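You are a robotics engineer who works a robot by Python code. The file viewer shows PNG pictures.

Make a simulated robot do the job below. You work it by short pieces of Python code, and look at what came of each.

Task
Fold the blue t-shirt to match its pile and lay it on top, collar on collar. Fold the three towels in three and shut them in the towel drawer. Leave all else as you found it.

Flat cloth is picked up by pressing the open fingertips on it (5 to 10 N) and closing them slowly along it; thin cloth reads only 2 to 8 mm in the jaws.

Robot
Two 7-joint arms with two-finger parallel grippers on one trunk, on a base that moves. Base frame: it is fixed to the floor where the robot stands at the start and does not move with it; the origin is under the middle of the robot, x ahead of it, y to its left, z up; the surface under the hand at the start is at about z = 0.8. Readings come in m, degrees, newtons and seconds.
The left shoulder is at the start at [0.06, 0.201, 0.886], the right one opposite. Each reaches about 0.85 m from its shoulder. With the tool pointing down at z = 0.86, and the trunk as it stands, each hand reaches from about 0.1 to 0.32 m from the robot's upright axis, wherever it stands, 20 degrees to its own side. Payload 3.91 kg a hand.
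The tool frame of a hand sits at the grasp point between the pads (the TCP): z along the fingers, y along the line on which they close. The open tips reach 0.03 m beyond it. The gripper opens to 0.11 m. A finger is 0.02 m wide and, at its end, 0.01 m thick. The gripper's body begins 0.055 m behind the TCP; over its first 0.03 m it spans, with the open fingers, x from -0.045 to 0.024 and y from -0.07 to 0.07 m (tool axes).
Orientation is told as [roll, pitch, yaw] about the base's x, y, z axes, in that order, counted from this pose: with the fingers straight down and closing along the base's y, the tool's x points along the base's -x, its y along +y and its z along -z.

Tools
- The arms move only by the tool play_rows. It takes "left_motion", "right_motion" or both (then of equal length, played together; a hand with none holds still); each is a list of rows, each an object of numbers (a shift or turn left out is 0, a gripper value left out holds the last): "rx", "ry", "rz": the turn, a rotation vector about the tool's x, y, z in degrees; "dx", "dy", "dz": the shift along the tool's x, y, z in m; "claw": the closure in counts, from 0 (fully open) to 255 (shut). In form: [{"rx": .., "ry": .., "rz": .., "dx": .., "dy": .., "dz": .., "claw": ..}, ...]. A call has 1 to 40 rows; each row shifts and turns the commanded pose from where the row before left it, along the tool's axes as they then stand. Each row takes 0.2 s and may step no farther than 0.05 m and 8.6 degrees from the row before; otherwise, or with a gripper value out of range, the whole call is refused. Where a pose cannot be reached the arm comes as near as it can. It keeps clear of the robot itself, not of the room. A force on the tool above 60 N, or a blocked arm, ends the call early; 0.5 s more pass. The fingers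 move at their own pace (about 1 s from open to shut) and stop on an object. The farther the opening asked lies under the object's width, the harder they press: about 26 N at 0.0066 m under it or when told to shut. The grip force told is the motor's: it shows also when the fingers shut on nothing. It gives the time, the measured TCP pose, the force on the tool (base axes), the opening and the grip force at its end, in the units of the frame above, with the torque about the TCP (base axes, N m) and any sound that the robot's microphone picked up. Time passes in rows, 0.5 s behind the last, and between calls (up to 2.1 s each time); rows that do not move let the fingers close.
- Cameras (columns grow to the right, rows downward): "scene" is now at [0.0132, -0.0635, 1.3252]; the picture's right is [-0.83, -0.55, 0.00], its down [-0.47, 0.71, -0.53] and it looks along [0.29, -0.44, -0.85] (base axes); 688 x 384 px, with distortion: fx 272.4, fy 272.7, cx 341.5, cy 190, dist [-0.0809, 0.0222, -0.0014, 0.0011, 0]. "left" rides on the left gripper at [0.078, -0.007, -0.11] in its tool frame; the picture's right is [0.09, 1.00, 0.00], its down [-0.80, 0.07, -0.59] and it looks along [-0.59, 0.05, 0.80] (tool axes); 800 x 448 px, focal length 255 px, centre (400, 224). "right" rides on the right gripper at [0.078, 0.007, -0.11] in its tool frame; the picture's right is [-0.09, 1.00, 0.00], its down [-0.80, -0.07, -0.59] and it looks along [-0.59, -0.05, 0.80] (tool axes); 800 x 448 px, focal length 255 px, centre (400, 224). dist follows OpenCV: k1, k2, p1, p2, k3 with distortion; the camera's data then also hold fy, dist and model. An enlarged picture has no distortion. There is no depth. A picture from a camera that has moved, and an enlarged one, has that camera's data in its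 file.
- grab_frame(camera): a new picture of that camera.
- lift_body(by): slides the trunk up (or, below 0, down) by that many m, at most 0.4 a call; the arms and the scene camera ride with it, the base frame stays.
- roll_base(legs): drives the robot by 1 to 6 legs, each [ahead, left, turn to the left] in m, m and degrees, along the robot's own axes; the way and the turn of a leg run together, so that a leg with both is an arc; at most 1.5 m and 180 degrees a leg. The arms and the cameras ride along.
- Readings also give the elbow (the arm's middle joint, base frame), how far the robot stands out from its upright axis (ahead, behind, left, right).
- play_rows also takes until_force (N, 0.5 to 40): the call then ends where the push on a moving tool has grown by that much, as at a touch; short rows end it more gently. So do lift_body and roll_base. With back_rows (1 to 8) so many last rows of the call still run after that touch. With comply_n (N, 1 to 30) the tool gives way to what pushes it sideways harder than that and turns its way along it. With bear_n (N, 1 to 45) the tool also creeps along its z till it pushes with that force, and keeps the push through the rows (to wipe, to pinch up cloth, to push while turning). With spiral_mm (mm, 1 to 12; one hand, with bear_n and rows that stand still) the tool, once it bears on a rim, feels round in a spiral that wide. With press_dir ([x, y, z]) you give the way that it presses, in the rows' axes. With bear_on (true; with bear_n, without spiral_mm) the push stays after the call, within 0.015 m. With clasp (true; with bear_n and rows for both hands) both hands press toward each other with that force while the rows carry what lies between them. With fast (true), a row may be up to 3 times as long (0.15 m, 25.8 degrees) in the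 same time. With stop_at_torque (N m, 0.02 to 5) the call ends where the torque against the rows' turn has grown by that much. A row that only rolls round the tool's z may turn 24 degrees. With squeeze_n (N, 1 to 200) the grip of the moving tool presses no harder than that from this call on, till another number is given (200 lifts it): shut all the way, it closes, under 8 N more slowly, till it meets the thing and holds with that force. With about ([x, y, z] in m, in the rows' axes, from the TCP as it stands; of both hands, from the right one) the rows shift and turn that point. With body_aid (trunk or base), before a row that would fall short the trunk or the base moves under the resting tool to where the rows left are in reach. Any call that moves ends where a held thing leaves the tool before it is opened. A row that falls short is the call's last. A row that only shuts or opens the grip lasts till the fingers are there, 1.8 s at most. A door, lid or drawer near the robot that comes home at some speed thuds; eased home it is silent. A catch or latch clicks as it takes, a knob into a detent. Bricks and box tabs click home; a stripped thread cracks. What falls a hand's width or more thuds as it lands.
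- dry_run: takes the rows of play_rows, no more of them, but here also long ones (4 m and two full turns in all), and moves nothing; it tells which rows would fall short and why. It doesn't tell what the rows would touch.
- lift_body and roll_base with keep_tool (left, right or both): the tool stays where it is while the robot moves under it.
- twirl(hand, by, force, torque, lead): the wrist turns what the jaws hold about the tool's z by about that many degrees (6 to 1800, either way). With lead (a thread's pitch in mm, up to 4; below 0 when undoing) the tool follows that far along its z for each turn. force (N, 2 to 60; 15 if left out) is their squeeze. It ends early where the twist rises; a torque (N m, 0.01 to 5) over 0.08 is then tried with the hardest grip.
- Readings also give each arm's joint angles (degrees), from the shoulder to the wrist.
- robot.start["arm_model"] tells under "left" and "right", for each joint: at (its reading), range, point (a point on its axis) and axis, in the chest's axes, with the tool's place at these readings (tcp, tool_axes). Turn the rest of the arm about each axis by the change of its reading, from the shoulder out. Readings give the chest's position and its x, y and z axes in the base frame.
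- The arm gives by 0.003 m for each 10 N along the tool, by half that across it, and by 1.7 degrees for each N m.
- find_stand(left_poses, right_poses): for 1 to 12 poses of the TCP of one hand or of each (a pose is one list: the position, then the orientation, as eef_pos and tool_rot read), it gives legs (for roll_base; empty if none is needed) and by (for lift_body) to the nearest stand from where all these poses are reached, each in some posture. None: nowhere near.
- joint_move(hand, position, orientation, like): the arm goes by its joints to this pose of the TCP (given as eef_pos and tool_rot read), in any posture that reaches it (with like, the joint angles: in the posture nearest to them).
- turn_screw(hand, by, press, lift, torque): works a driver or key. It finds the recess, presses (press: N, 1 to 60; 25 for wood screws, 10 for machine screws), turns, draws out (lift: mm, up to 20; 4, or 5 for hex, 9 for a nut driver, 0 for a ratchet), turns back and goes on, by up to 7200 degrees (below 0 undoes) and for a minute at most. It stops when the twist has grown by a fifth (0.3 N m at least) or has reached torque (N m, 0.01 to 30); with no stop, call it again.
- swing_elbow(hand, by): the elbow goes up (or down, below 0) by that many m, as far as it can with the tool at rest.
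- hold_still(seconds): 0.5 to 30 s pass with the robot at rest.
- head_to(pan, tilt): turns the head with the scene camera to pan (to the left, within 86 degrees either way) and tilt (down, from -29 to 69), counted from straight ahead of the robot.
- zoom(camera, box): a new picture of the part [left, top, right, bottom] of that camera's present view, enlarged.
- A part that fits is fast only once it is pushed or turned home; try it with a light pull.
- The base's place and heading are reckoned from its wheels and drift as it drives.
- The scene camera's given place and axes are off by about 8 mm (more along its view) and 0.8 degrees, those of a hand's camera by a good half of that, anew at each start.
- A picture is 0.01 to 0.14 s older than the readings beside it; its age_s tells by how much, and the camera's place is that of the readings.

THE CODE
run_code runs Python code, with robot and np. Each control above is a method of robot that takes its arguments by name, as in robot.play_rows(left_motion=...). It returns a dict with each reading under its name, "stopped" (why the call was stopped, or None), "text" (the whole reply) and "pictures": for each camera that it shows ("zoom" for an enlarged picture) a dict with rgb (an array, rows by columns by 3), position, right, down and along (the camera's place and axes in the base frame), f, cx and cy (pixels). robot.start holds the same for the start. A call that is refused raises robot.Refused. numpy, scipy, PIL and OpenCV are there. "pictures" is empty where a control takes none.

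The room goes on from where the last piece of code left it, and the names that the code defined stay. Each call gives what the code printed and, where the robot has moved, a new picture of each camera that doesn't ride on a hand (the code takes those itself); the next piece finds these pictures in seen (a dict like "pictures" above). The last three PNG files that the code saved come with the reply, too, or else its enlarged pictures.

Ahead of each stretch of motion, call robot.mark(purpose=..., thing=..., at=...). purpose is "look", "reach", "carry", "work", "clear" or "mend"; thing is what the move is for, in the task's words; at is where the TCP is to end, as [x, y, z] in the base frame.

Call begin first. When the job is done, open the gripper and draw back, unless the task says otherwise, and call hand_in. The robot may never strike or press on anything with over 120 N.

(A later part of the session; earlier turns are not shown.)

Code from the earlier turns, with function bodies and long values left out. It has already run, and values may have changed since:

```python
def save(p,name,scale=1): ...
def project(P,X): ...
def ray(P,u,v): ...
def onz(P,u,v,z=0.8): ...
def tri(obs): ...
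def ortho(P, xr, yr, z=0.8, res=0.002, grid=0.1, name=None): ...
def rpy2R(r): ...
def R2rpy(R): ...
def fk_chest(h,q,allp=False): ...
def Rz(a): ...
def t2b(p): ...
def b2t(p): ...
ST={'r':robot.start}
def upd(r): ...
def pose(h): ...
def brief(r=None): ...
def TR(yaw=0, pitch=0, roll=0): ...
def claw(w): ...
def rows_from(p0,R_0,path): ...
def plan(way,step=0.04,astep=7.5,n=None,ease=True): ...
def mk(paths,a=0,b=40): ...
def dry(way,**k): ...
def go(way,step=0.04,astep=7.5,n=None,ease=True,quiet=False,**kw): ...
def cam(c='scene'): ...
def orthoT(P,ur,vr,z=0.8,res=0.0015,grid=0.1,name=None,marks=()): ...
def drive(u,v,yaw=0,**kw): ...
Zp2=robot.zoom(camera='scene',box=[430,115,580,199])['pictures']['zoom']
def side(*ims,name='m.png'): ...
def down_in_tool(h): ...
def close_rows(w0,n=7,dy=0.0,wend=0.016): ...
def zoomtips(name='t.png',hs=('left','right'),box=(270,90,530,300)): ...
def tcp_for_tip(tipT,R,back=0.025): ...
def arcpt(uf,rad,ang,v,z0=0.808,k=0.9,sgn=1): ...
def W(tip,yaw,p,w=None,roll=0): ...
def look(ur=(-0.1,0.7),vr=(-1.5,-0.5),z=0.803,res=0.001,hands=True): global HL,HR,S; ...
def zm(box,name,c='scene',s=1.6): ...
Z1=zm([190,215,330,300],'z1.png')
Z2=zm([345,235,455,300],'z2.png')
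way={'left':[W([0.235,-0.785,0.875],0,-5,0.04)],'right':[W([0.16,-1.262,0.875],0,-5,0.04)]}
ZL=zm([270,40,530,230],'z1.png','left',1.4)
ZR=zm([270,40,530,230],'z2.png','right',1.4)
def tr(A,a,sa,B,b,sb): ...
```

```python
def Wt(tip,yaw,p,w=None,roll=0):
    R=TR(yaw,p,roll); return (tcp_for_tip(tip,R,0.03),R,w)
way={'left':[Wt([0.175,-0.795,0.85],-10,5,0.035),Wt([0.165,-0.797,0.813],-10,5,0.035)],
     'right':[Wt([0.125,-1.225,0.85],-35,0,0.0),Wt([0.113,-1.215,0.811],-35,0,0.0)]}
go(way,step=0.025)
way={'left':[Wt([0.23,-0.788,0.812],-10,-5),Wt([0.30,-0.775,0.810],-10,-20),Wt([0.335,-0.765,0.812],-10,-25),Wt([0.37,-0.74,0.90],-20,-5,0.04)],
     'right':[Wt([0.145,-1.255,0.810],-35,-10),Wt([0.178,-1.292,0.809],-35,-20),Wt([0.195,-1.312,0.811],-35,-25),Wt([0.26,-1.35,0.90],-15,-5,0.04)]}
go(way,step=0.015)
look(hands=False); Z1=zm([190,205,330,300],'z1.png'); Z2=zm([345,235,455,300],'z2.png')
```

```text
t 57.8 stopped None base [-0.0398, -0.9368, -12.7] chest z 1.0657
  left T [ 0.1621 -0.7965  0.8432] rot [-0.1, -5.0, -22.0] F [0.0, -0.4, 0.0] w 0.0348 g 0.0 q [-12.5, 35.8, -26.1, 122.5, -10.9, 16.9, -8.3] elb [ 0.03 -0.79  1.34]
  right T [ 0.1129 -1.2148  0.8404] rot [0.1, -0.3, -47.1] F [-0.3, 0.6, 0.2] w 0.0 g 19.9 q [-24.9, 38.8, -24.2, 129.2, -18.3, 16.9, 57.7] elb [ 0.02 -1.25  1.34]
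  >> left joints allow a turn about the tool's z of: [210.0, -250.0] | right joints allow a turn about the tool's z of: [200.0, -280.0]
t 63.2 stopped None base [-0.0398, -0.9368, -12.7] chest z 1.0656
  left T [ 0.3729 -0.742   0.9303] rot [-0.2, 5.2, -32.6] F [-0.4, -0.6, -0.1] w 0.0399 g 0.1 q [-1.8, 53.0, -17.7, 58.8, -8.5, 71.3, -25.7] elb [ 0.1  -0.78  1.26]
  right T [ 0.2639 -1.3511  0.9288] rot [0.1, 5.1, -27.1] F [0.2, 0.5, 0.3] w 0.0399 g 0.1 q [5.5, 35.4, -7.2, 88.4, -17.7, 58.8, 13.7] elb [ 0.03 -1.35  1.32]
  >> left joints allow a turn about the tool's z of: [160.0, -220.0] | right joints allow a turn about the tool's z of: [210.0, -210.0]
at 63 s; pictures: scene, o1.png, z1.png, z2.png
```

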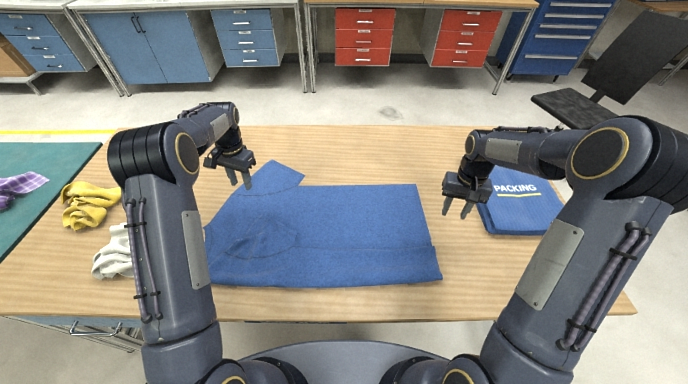

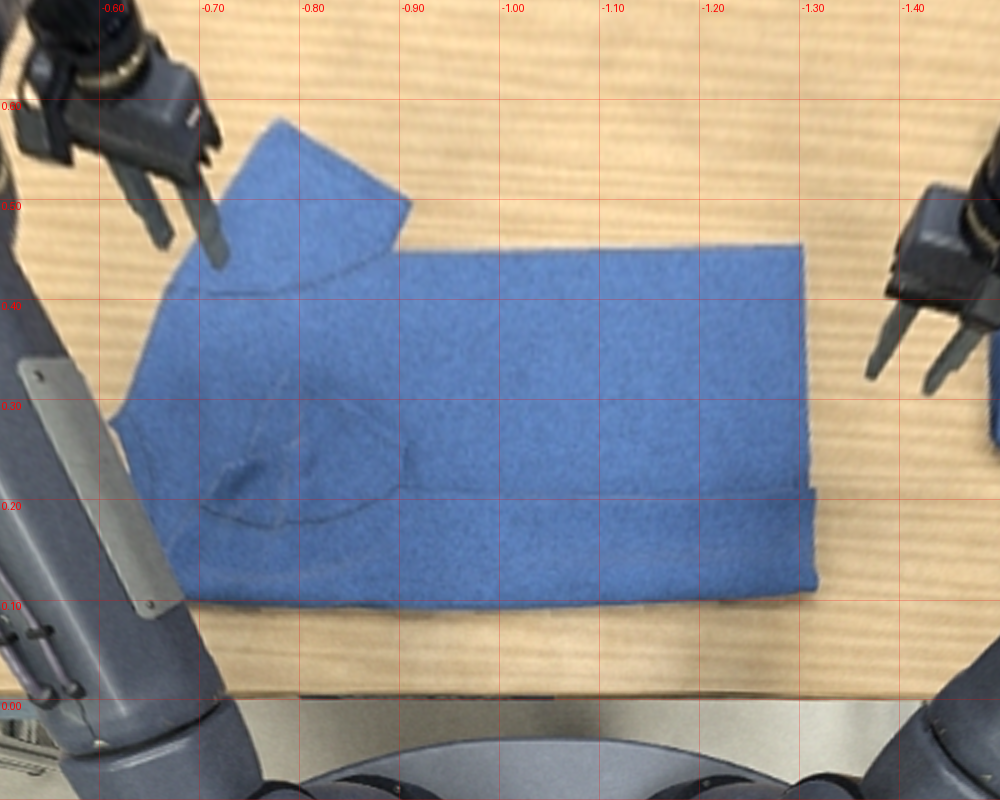

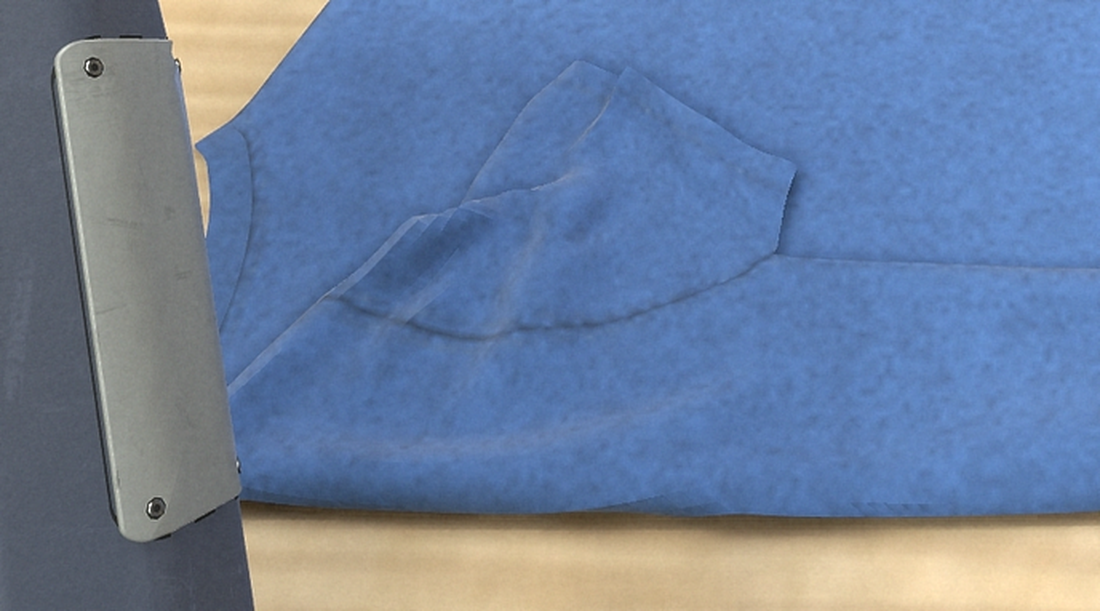

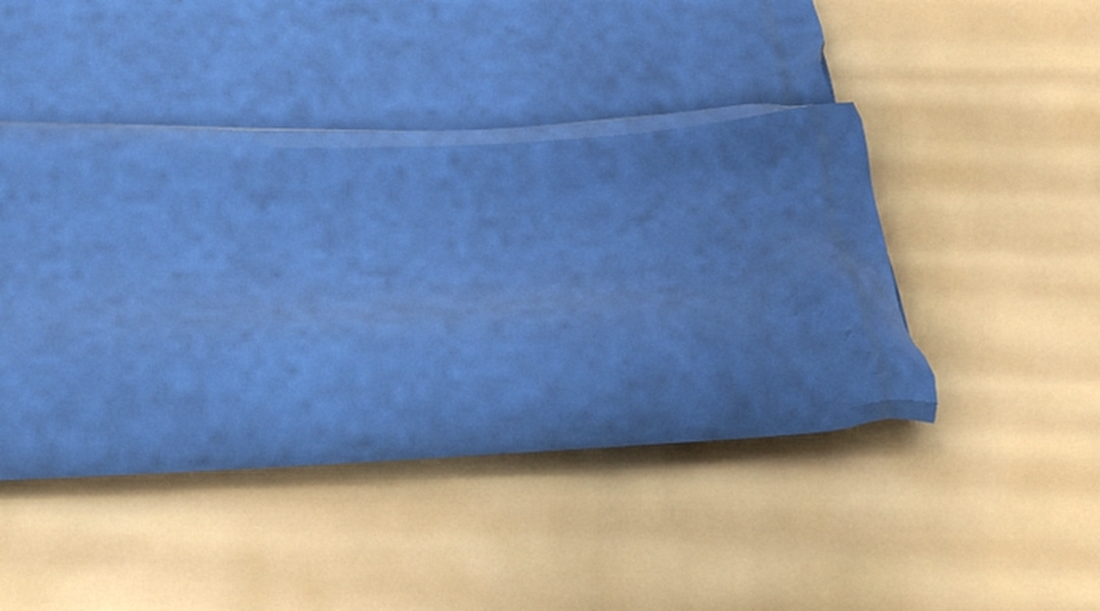

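```python
HR=cam('right'); HL=cam('left')
ZP=robot.zoom(camera='right',box=[0,60,420,400])['pictures']['zoom']; save(ZP,'z1.png',2)
ZP2=zm([450,140,600,245],'z2.png',s=2)
```

```text
at 63 s; pictures: z1.png, z2.png
```

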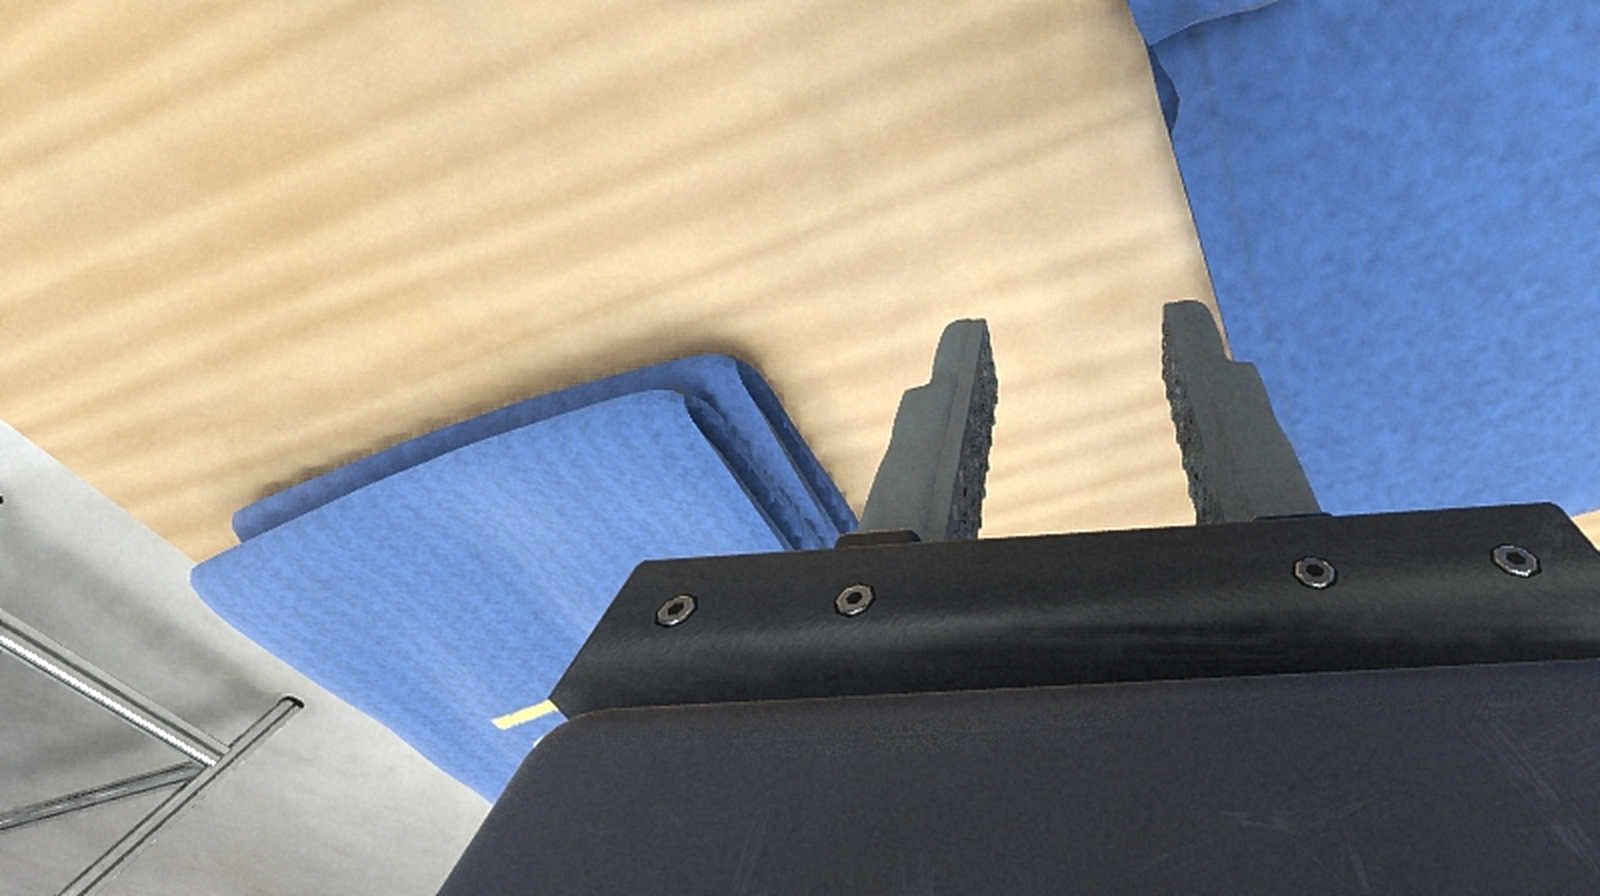

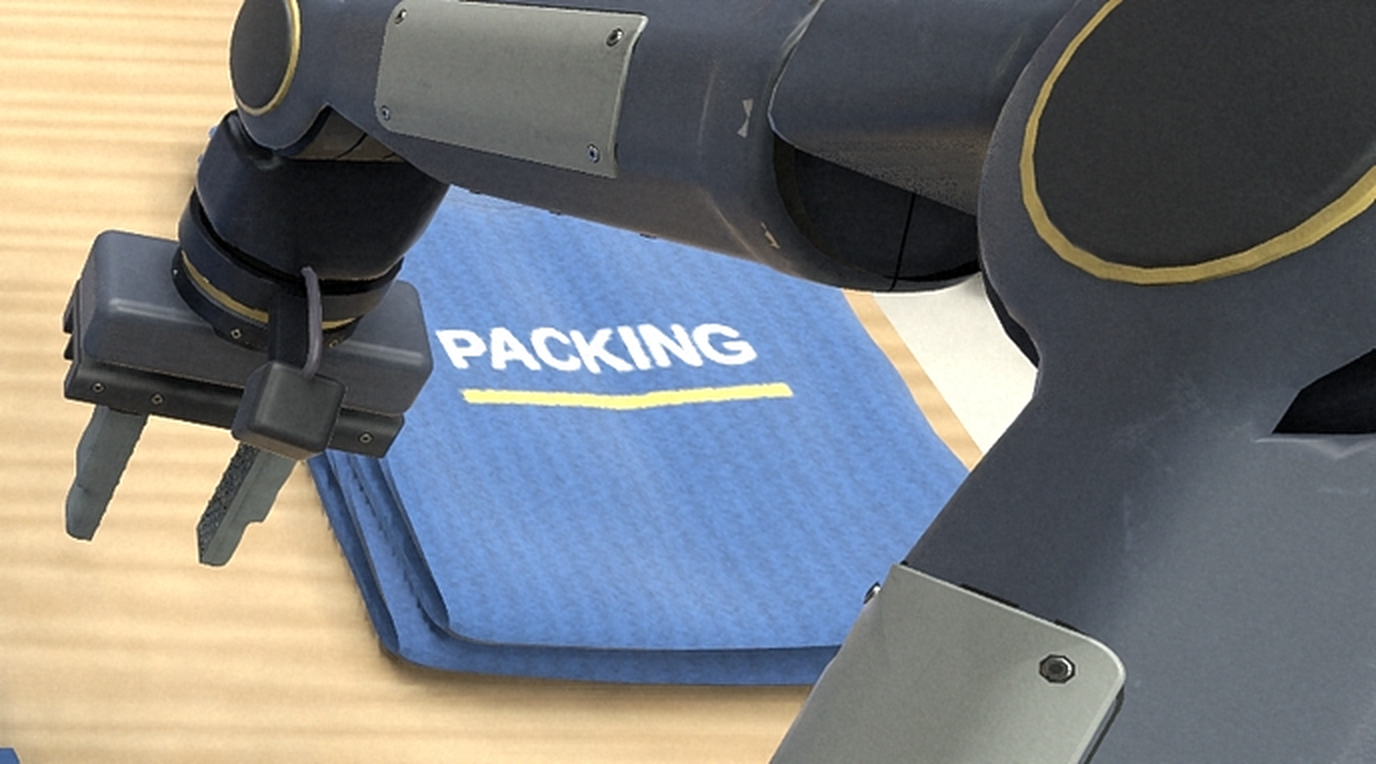

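```python
tr(ZP,(192,572),2,Zp2,(1088,636),2)
tr(ZP,(684,397),2,Zp2,(418,643),2)
tr(ZP,(233,520),2,Zp2,(1042,692),2)
tr(ZP,(735,362),2,Zp2,(365,676),2)
tr(ZP,(497,724),2,Zp2,(806,408),2)
tr(ZP,(497,724),2,ZP2,(790,390),2)
for n,p in dict(nl=(418,643),nr=(1088,636),fl=(181,152),fr=(740,140),c1=(277,125),c2=(570,117)).items(): print(n,b2t(onz(Zp2,p[0]/2,p[1]/2,0.842)).round(3))
print(b2t(onz(ZP,1150/2,45/2,0.803)), b2t(onz(Z2,833/1.6,102/1.6,0.803)))
```

```text
[ 0.2687 -1.7922  0.8075] [0.0009 0.0009]
[ 0.2735 -1.5234  0.7964] [0.0015 0.0015]
[ 0.2571 -1.7806  0.7862] [0.0011 0.0011]
[ 0.2719 -1.5074  0.7769] [0.0024 0.0024]
[ 0.4078 -1.7395  0.8063] [0.0033 0.0033]
[ 0.4062 -1.7389  0.8074] [0.0037 0.0037]
nl [ 0.235 -1.495  0.842]
nr [ 0.238 -1.755  0.842]
fl [ 0.541 -1.484  0.842]
fr [ 0.549 -1.751  0.842]
c1 [ 0.561 -1.535  0.842]
c2 [ 0.567 -1.677  0.842]
[ 0.21542147 -1.30164834  0.803     ] [ 0.21179818 -1.30862324  0.803     ]
at 63 s; pictures: none, as the robot has not moved
```

```python
def contact_tcp(u,v,yaw,p,zs=0.802,lift=0.0):
    # TCP so that the lowest edge of the fingertips lies at (u,v,zs+lift)
    R=TR(yaw,p); s=1 if p>0 else (-1 if p<0 else 0)
    return (t2b([u,v,zs+lift])-R[:,2]*0.03-R[:,0]*0.01*s,R)
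pl,Rl=contact_tcp(0.549,-0.801,-30,32,lift=0.035); pr,Rr_=contact_tcp(0.437,-1.263,0,8,lift=0.035)
way={'left':[(pl,Rl,0.045)],'right':[(pr,Rr_,0.045)]}
dry({'left':way['left']+[(pl-[0,0,0.035],Rl,None)],'right':way['right']+[(pr-[0,0,0.035],Rr_,None)]})
robot.mark(purpose='reach',thing='the blue t-shirt (far sleeve and hem corner)',at=(pl-[0,0,0.035]).round(3).tolist())
go(way)
HL=cam('left'); HR=cam('right')
def tipmarks(h):
    p,R=pose(h); w=ST['r'][h+'_gripper_width']
    return [b2t(p+R@np.array([x,s*(w/2+y),0.03])) for s in(-1,1) for x in(-0.01,0.01) for y in (0,0.01)]
side(orthoT(HL,(0.42,0.62),(-0.95,-0.68),z=0.803,res=0.0004,grid=0.02,marks=tipmarks('left')),orthoT(HR,(0.32,0.52),(-1.38,-1.15),z=0.803,res=0.0004,grid=0.02,marks=tipmarks('right')),name='m.png')
```

```text
rows 8 every row is in reach
t 65.0 stopped None base [-0.0399, -0.9368, -12.7] chest z 1.0657
  left T [ 0.543  -0.7964  0.8685] rot [0.5, -32.2, -42.1] F [0.1, -0.4, -0.6] w 0.0449 g 0.1 q [9.3, 71.7, 0.3, 35.6, 1.9, 44.6, -44.9] elb [ 0.15 -0.76  1.15]
  right T [ 0.4421 -1.2627  0.8681] rot [0.3, -7.8, -12.4] F [-0.1, 0.2, 0.1] w 0.0451 g 0.0 q [0.3, 62.9, -3.0, 53.9, -20.3, 56.0, 7.5] elb [ 0.13 -1.3   1.21]
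  >> left joints allow a turn about the tool's z of: [140.0, -230.0] | right joints allow a turn about the tool's z of: [190.0, -190.0]
at 65 s; pictures: scene, m.png
```

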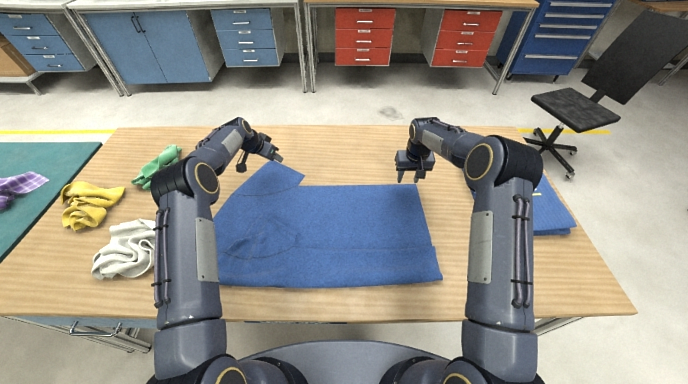

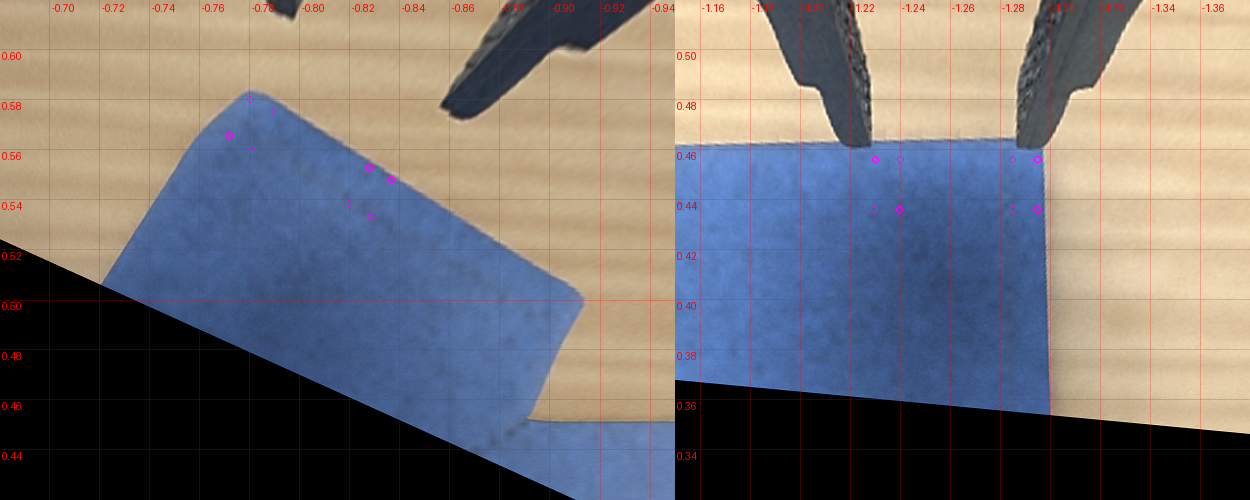

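```python
def press(hs,f=7,n=4):
    for h in hs:
        for k in range(2):
            r=upd(robot.play_rows(**{h+'_motion':[{}]*n},bear_n=f,press_dir=down_in_tool(h)))
            if r[h+'_contact_force'][2]>0.6*f: break
    return r
pl,Rl=contact_tcp(0.548,-0.801,-30,32,lift=0.003); pr,Rr_=contact_tcp(0.441,-1.261,0,8,lift=0.003)
go({'left':[(pl,Rl,None)],'right':[(pr,Rr_,None)]},step=0.012,quiet=True)
press(['left','right']); brief()
r=upd(robot.play_rows(left_motion=close_rows(0.045,n=4),right_motion=close_rows(0.045,n=4,dy=0.012))); brief()
zoomtips()
```

```text
t 68.7 stopped None base [-0.0398, -0.9368, -12.7] chest z 1.0658
  left T [ 0.5414 -0.7968  0.832 ] rot [-0.2, -32.2, -42.1] F [-0.7, -0.8, 7.6] w 0.0449 g 0.0 q [10.9, 75.9, 1.2, 33.6, 2.3, 43.0, -46.8] elb [ 0.16 -0.75  1.12]
  right T [ 0.4467 -1.2617  0.8334] rot [-0.1, -8.1, -12.1] F [-1.5, 0.5, 7.3] w 0.0451 g 0.1 q [1.1, 67.3, -3.4, 51.7, -20.6, 53.4, 7.3] elb [ 0.14 -1.29  1.19]
  >> right joints allow a turn about the tool's z of: [190.0, -190.0]
t 75.2 stopped None base [-0.0398, -0.9368, -12.7] chest z 1.0657
  left T [ 0.5419 -0.797   0.832 ] rot [-0.3, -32.2, -42.2] F [-1.7, -1.2, 7.0] w 0.0037 g 24.8 q [10.9, 76.0, 1.4, 33.1, 2.3, 43.4, -47.1] elb [ 0.16 -0.75  1.12]
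  right T [ 0.4473 -1.2494  0.8335] rot [-0.3, -8.5, -12.2] F [0.6, 0.3, 6.9] w 0.007 g 4.6 q [-0.3, 67.5, -3.8, 52.2, -20.8, 52.7, 8.9] elb [ 0.14 -1.29  1.19]
  >> left joints allow a turn about the tool's z of: [130.0, -230.0] | right joints allow a turn about the tool's z of: [190.0, -190.0]
at 75 s; pictures: scene, t.png
```

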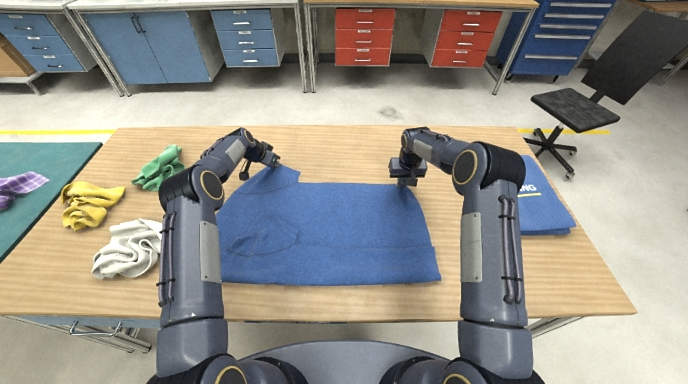

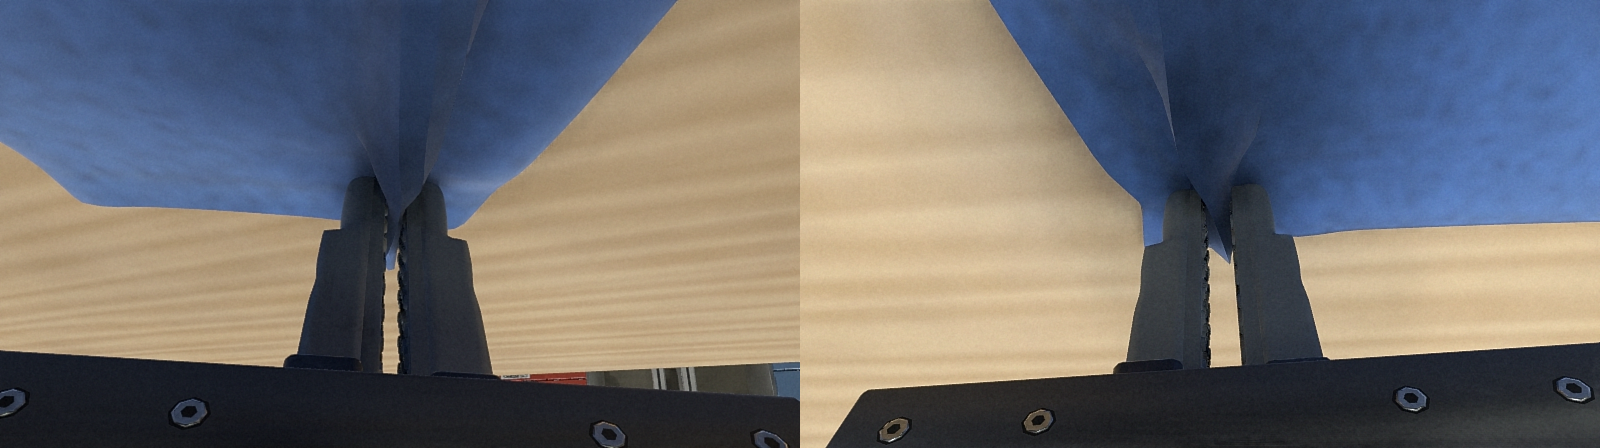

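```python
S=cam(); orthoT(S,(-0.1,0.7),(-1.5,-0.5),z=0.803,res=0.001,name='o0.png')
way={'left':[W([0.53,-0.803,0.85],-28,32),W([0.45,-0.803,0.915],-15,38),W([0.36,-0.803,0.935],0,45),W([0.285,-0.803,0.905],10,50),W([0.235,-0.803,0.868],18,52)],
     'right':[W([0.44,-1.249,0.825],0,12),W([0.41,-1.249,0.848],0,25),W([0.375,-1.249,0.853],0,38),W([0.35,-1.249,0.848],0,45),W([0.333,-1.249,0.84],0,48)]}
dry(way,step=0.022,astep=5)
robot.mark(purpose='work',thing='the blue t-shirt (fold the far side in)',at=way['left'][-1][0].round(3).tolist())
go(way,step=0.022,astep=5)
look()
```

```text
rows 21 every row is in reach
t 80.0 stopped None base [-0.0398, -0.9368, -12.7] chest z 1.0657
  left T [ 0.2152 -0.8097  0.88  ] rot [0.5, -51.7, 5.5] F [0.2, 0.1, -0.6] w 0.0037 g 25.0 q [-19.8, 44.9, -21.7, 137.8, 25.9, -53.1, -6.3] elb [ 0.06 -0.83  1.32]
  right T [ 0.3139 -1.2495  0.8534] rot [0.3, -47.5, -12.2] F [-0.1, -0.1, 0.2] w 0.0037 g 25.8 q [-29.1, 57.3, -42.9, 117.7, -15.6, -34.9, 25.3] elb [ 0.08 -1.18  1.28]
  >> left joints allow a turn about the tool's z of: [160.0, -290.0] | right joints allow a turn about the tool's z of: [310.0, -280.0]
at 80 s; pictures: scene, o0.png, o1.png, h.png
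```

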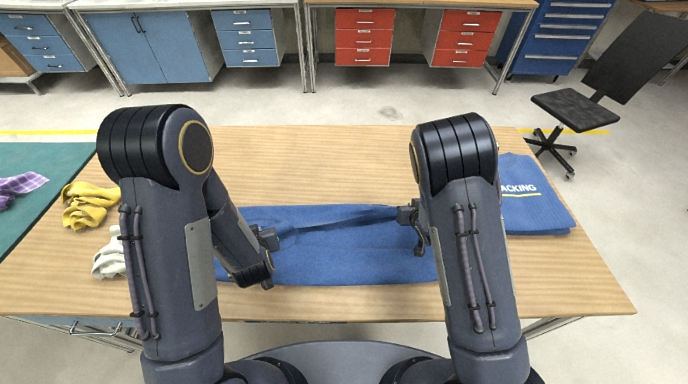

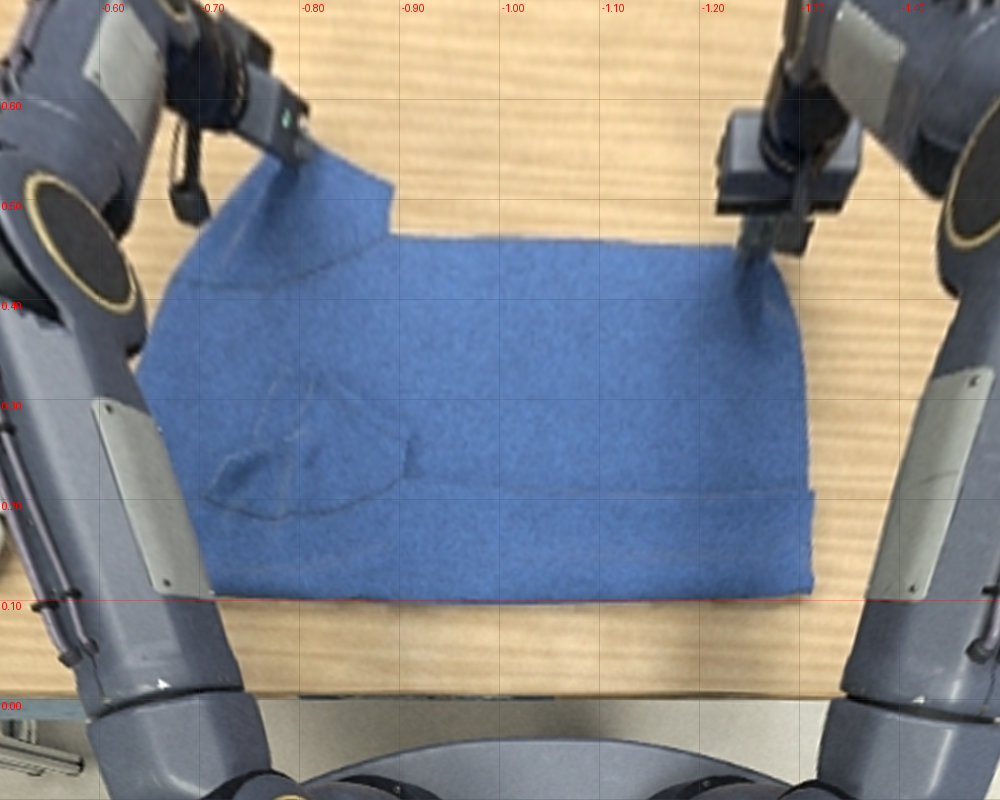

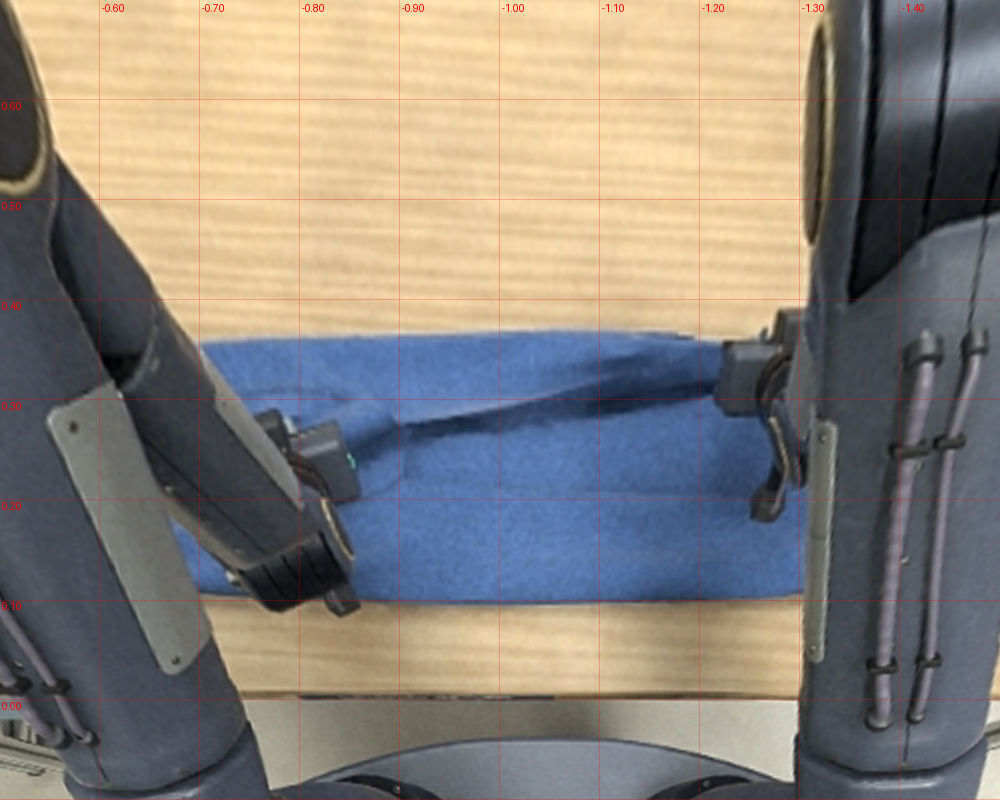

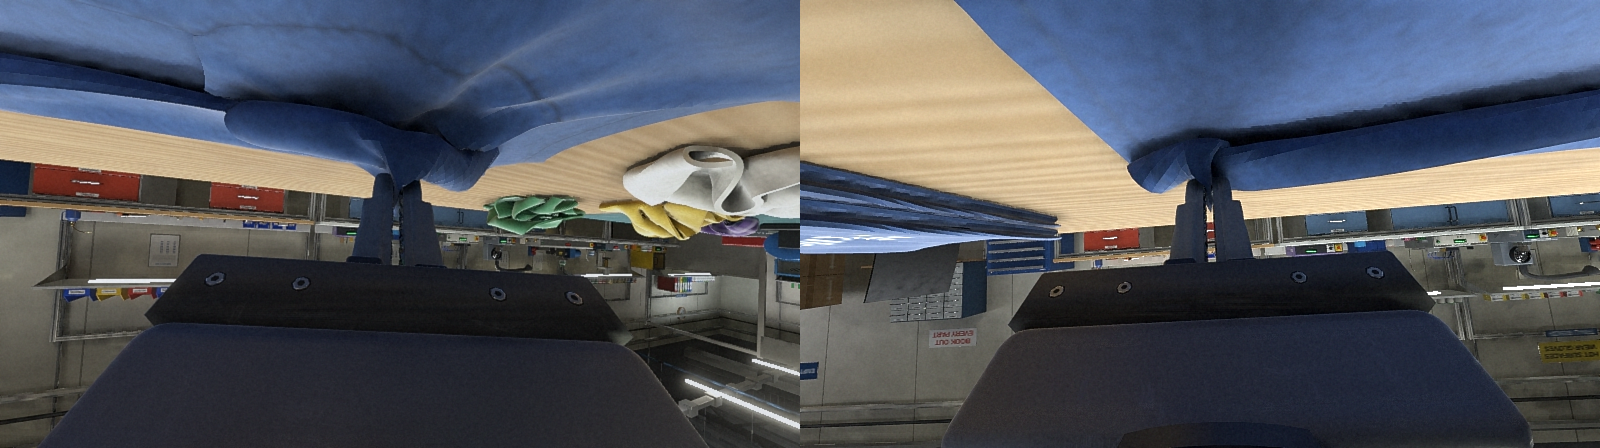

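```python
way={'left':[W([0.222,-0.800,0.847],22,50)],'right':[W([0.320,-1.249,0.829],0,48)]}
go(way,n=3,quiet=True)
robot.mark(purpose='clear',thing='the blue t-shirt',at=t2b([0.30,-0.76,0.93]).round(3).tolist())
way={'left':[W([0.215,-0.797,0.846],22,50,0.045)],'right':[W([0.315,-1.255,0.829],0,48,0.045)]}
go(way,n=4,quiet=True)
way={'left':[W([0.195,-0.80,0.875],20,42,0.045),W([0.24,-0.79,0.91],12,20,0.04),W([0.30,-0.78,0.90],10,0,0.035)],'right':[W([0.295,-1.258,0.855],0,42,0.045),W([0.31,-1.255,0.89],10,20,0.03),W([0.35,-1.245,0.89],25,0,0.0)]}
go(way)
look(hands=False); Z1=zm([190,180,330,290],'z1.png'); Z2=zm([345,185,455,260],'z2.png')
```

```text
t 85.7 stopped None base [-0.0398, -0.9368, -12.7] chest z 1.0651
  left T [ 0.3015 -0.779   0.9248] rot [0.3, 0.1, -2.0] F [-0.3, 0.1, -0.2] w 0.0348 g 0.0 q [-35.0, 61.9, -71.9, 86.4, 43.2, 62.7, -26.6] elb [ 0.08 -0.95  1.27]
  right T [ 0.3507 -1.2452  0.9148] rot [0.1, 0.0, 12.6] F [0.1, 0.5, 0.3] w 0.0 g 19.3 q [1.7, 48.9, 6.3, 74.1, -28.5, 61.1, -7.6] elb [ 0.09 -1.33  1.27]
  >> left joints allow a turn about the tool's z of: [200.0, -210.0] | right joints allow a turn about the tool's z of: [230.0, -180.0]
at 86 s; pictures: scene, o1.png, z1.png, z2.png
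```

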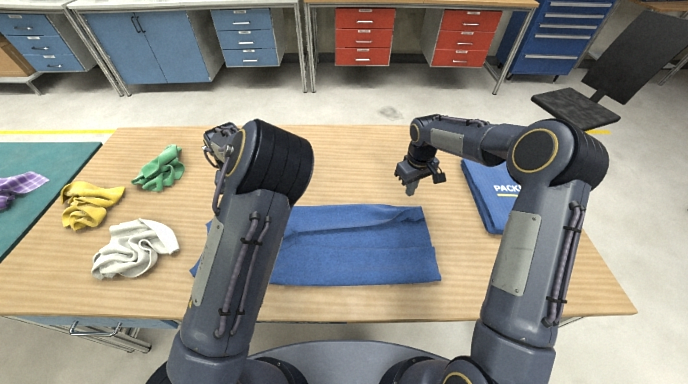

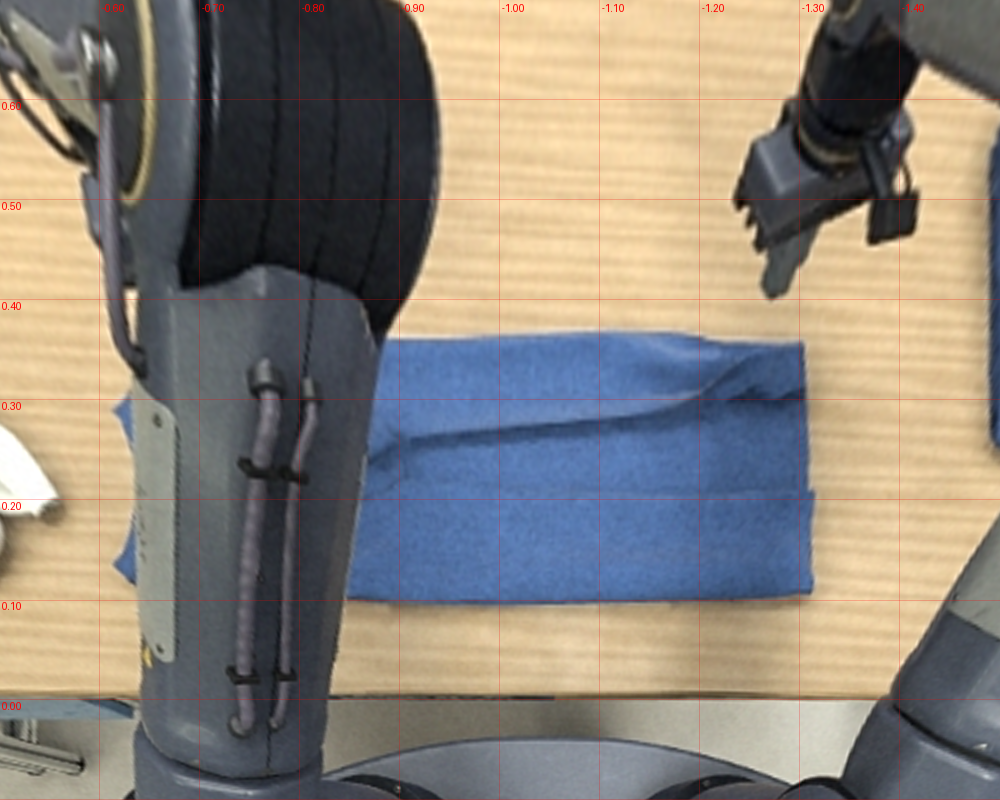

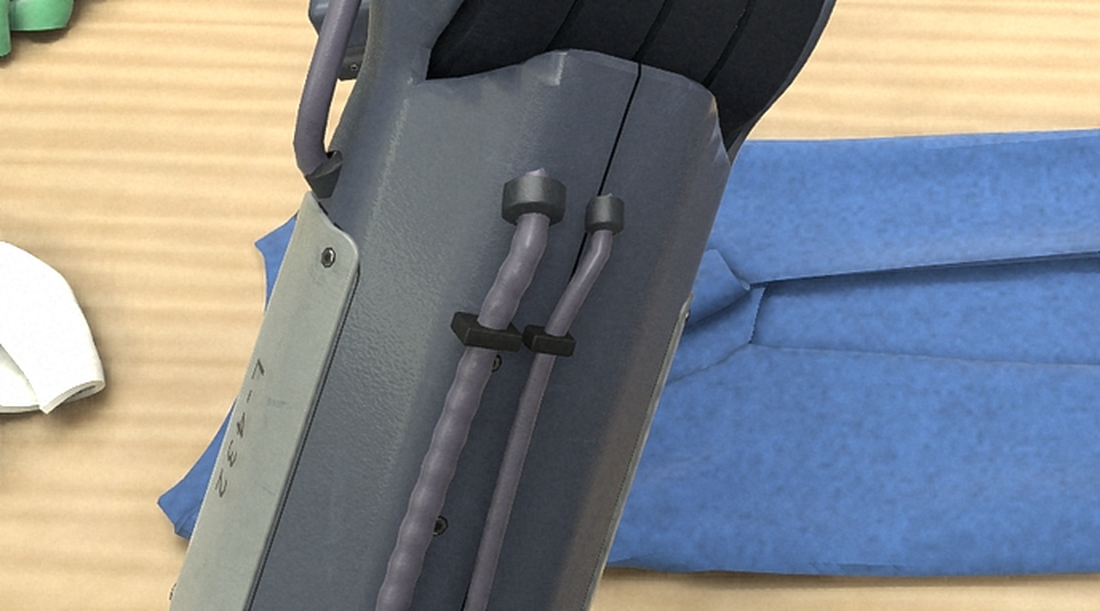

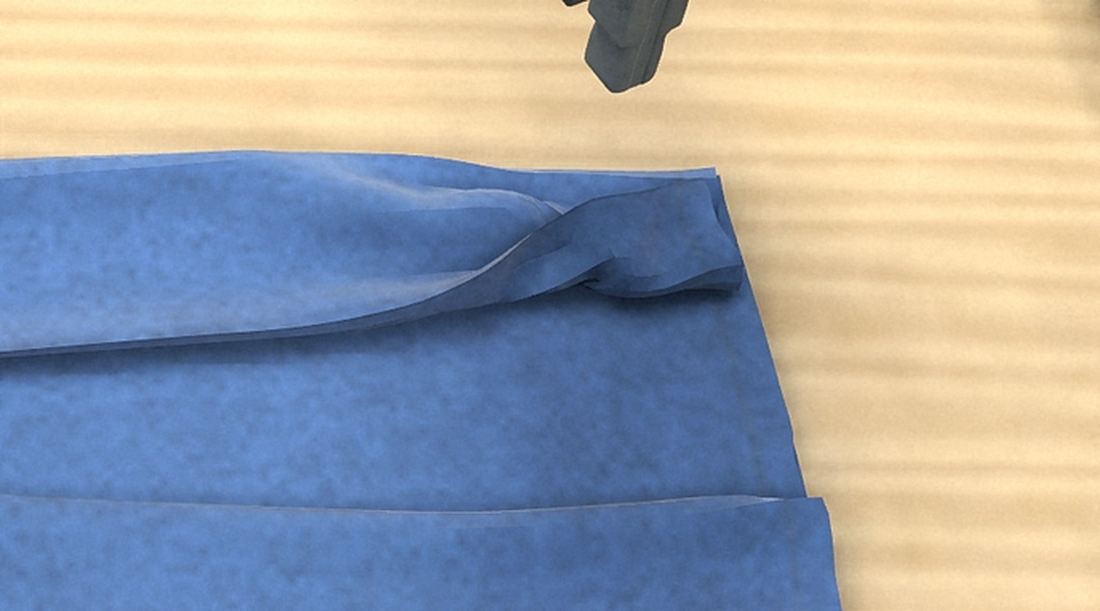

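```python
HL=cam('left'); HR=cam('right'); side(HL,HR,name='h.png')
side(orthoT(HL,(0.12,0.42),(-0.95,-0.6),z=0.815,res=0.0005,grid=0.05),orthoT(HR,(0.2,0.45),(-1.38,-1.1),z=0.815,res=0.0005,grid=0.05),name='m.png')
```

```text
at 86 s; pictures: h.png, m.png
```

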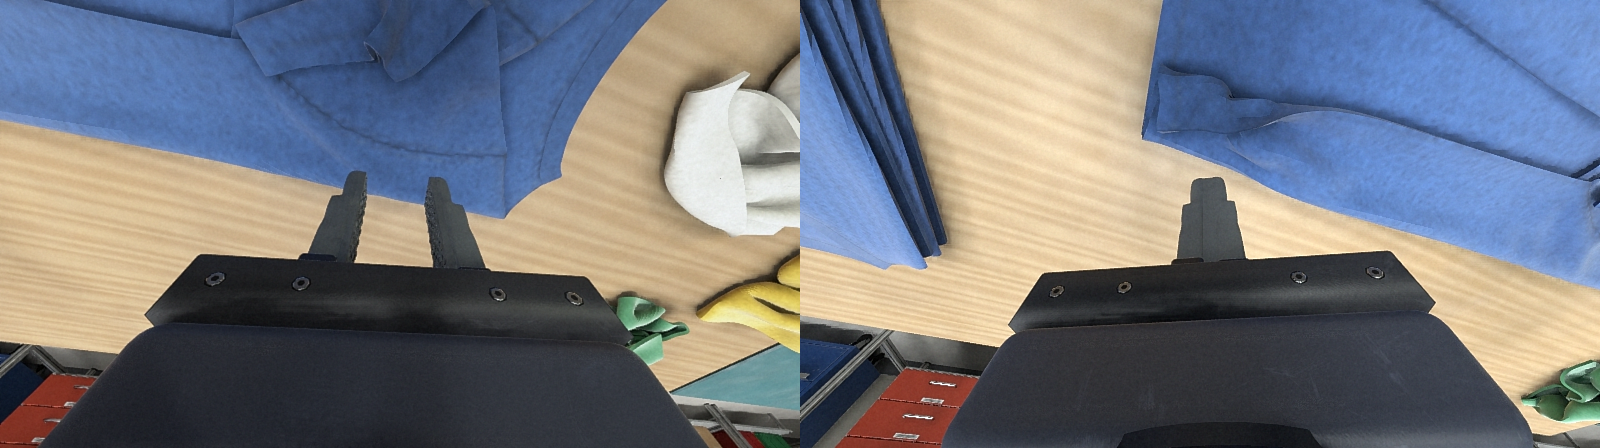

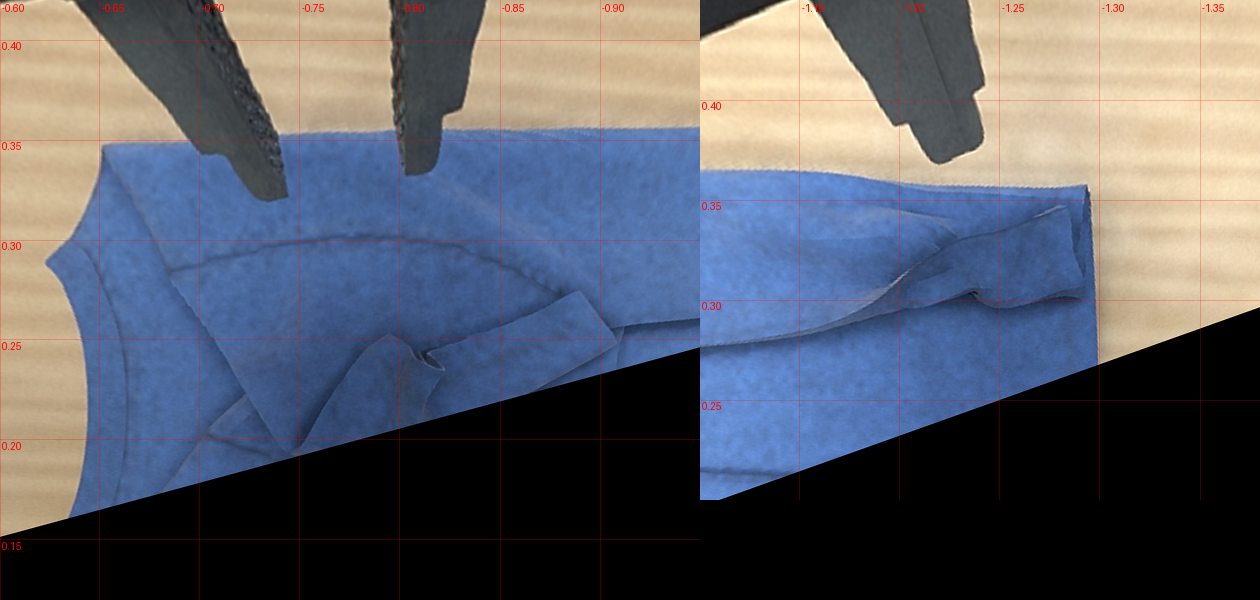

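```python
way={'left':[Wt([0.285,-0.812,0.85],10,0,0.035),Wt([0.275,-0.815,0.818],10,0,0.035)],
     'right':[Wt([0.342,-1.258,0.85],15,0,0.0),Wt([0.338,-1.262,0.814],15,0,0.0)]}
robot.mark(purpose='work',thing='the blue t-shirt (smooth the far flap)',at=t2b([0.12,-0.79,0.845]).round(3).tolist())
go(way,step=0.025,quiet=True)
way={'left':[Wt([0.22,-0.806,0.818],10,6),Wt([0.165,-0.796,0.817],10,14),Wt([0.115,-0.788,0.815],10,18),Wt([0.10,-0.77,0.85],8,15),Wt([0.14,-0.66,0.91],0,0,0.045)],
     'right':[Wt([0.31,-1.268,0.812],15,6),Wt([0.28,-1.274,0.811],15,14),Wt([0.258,-1.278,0.812],15,18),Wt([0.245,-1.28,0.845],12,15),Wt([0.22,-1.30,0.90],0,0,0.045)]}
dry(way,step=0.018)
go(way,step=0.018)
look(hands=True)
```

```text
rows 23 every row is in reach
t 93.7 stopped None base [-0.0398, -0.9368, -12.7] chest z 1.0661
  left T [ 0.1401 -0.6592  0.9395] rot [0.1, -0.2, -12.5] F [0.0, -0.4, -0.2] w 0.0449 g 0.1 q [-33.6, 44.6, -84.5, 112.5, 39.1, 51.8, -64.8] elb [ 0.03 -0.88  1.34]
  right T [ 0.219  -1.2988  0.9294] rot [-0.3, -0.2, -12.7] F [-0.1, 0.3, 0.3] w 0.0451 g 0.0 q [1.9, 28.1, -2.8, 105.4, -26.1, 47.6, 13.8] elb [-0.01 -1.35  1.34]
  >> left joints allow a turn about the tool's z of: [150.0, -260.0] | right joints allow a turn about the tool's z of: [230.0, -210.0]
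at 94 s; pictures: scene, o1.png, h.png
```

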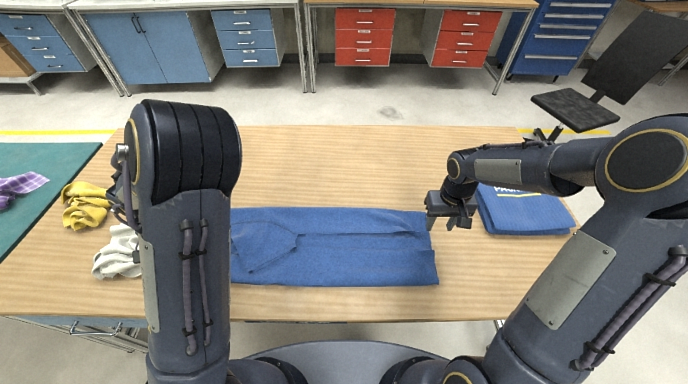

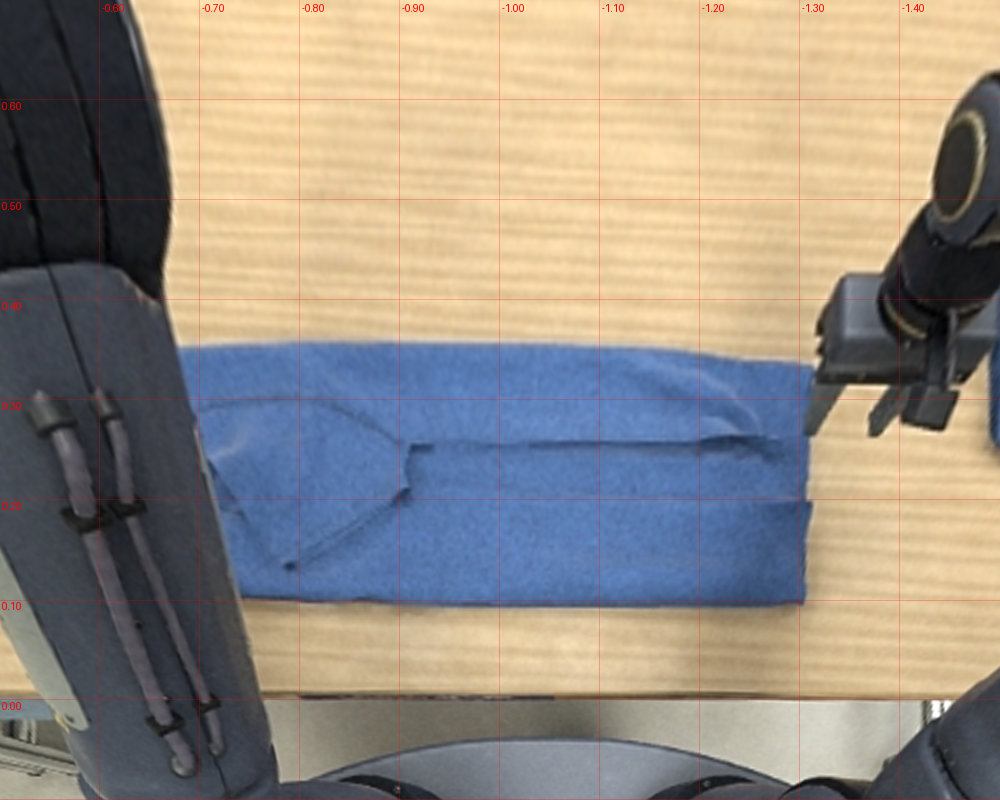

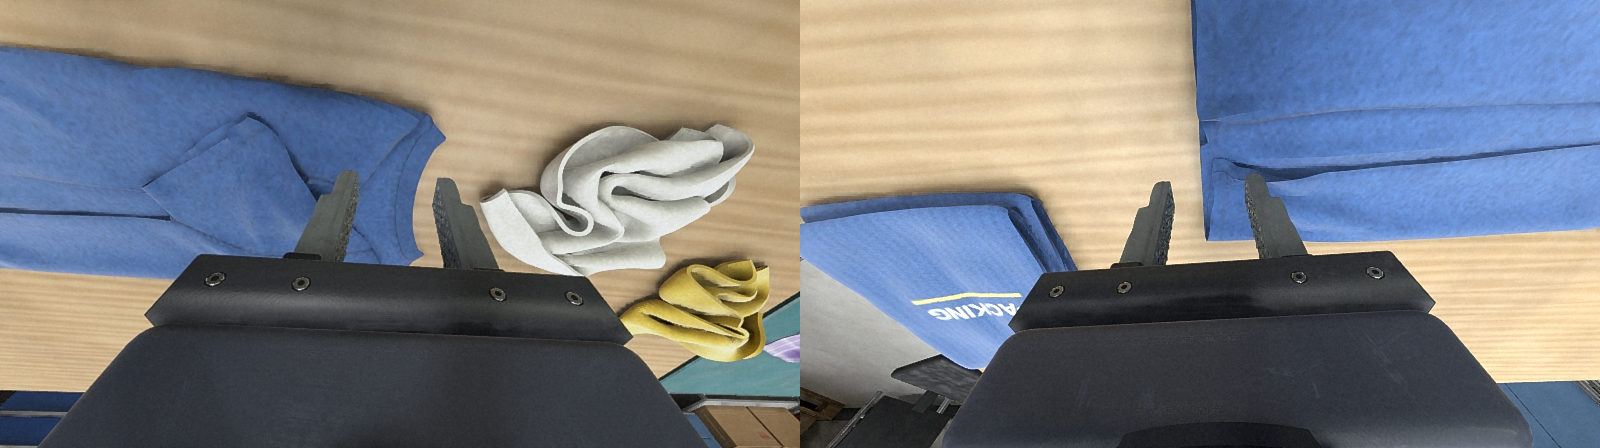

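```python
side(orthoT(HL,(0.04,0.40),(-0.95,-0.52),z=0.808,res=0.0006,grid=0.05),orthoT(HR,(0.04,0.40),(-1.40,-1.0),z=0.808,res=0.0006,grid=0.05),name='m.png')
Z1=zm([150,60,470,270],'z1.png','left',1.6)
```

```text
at 94 s; pictures: m.png, z1.png
```

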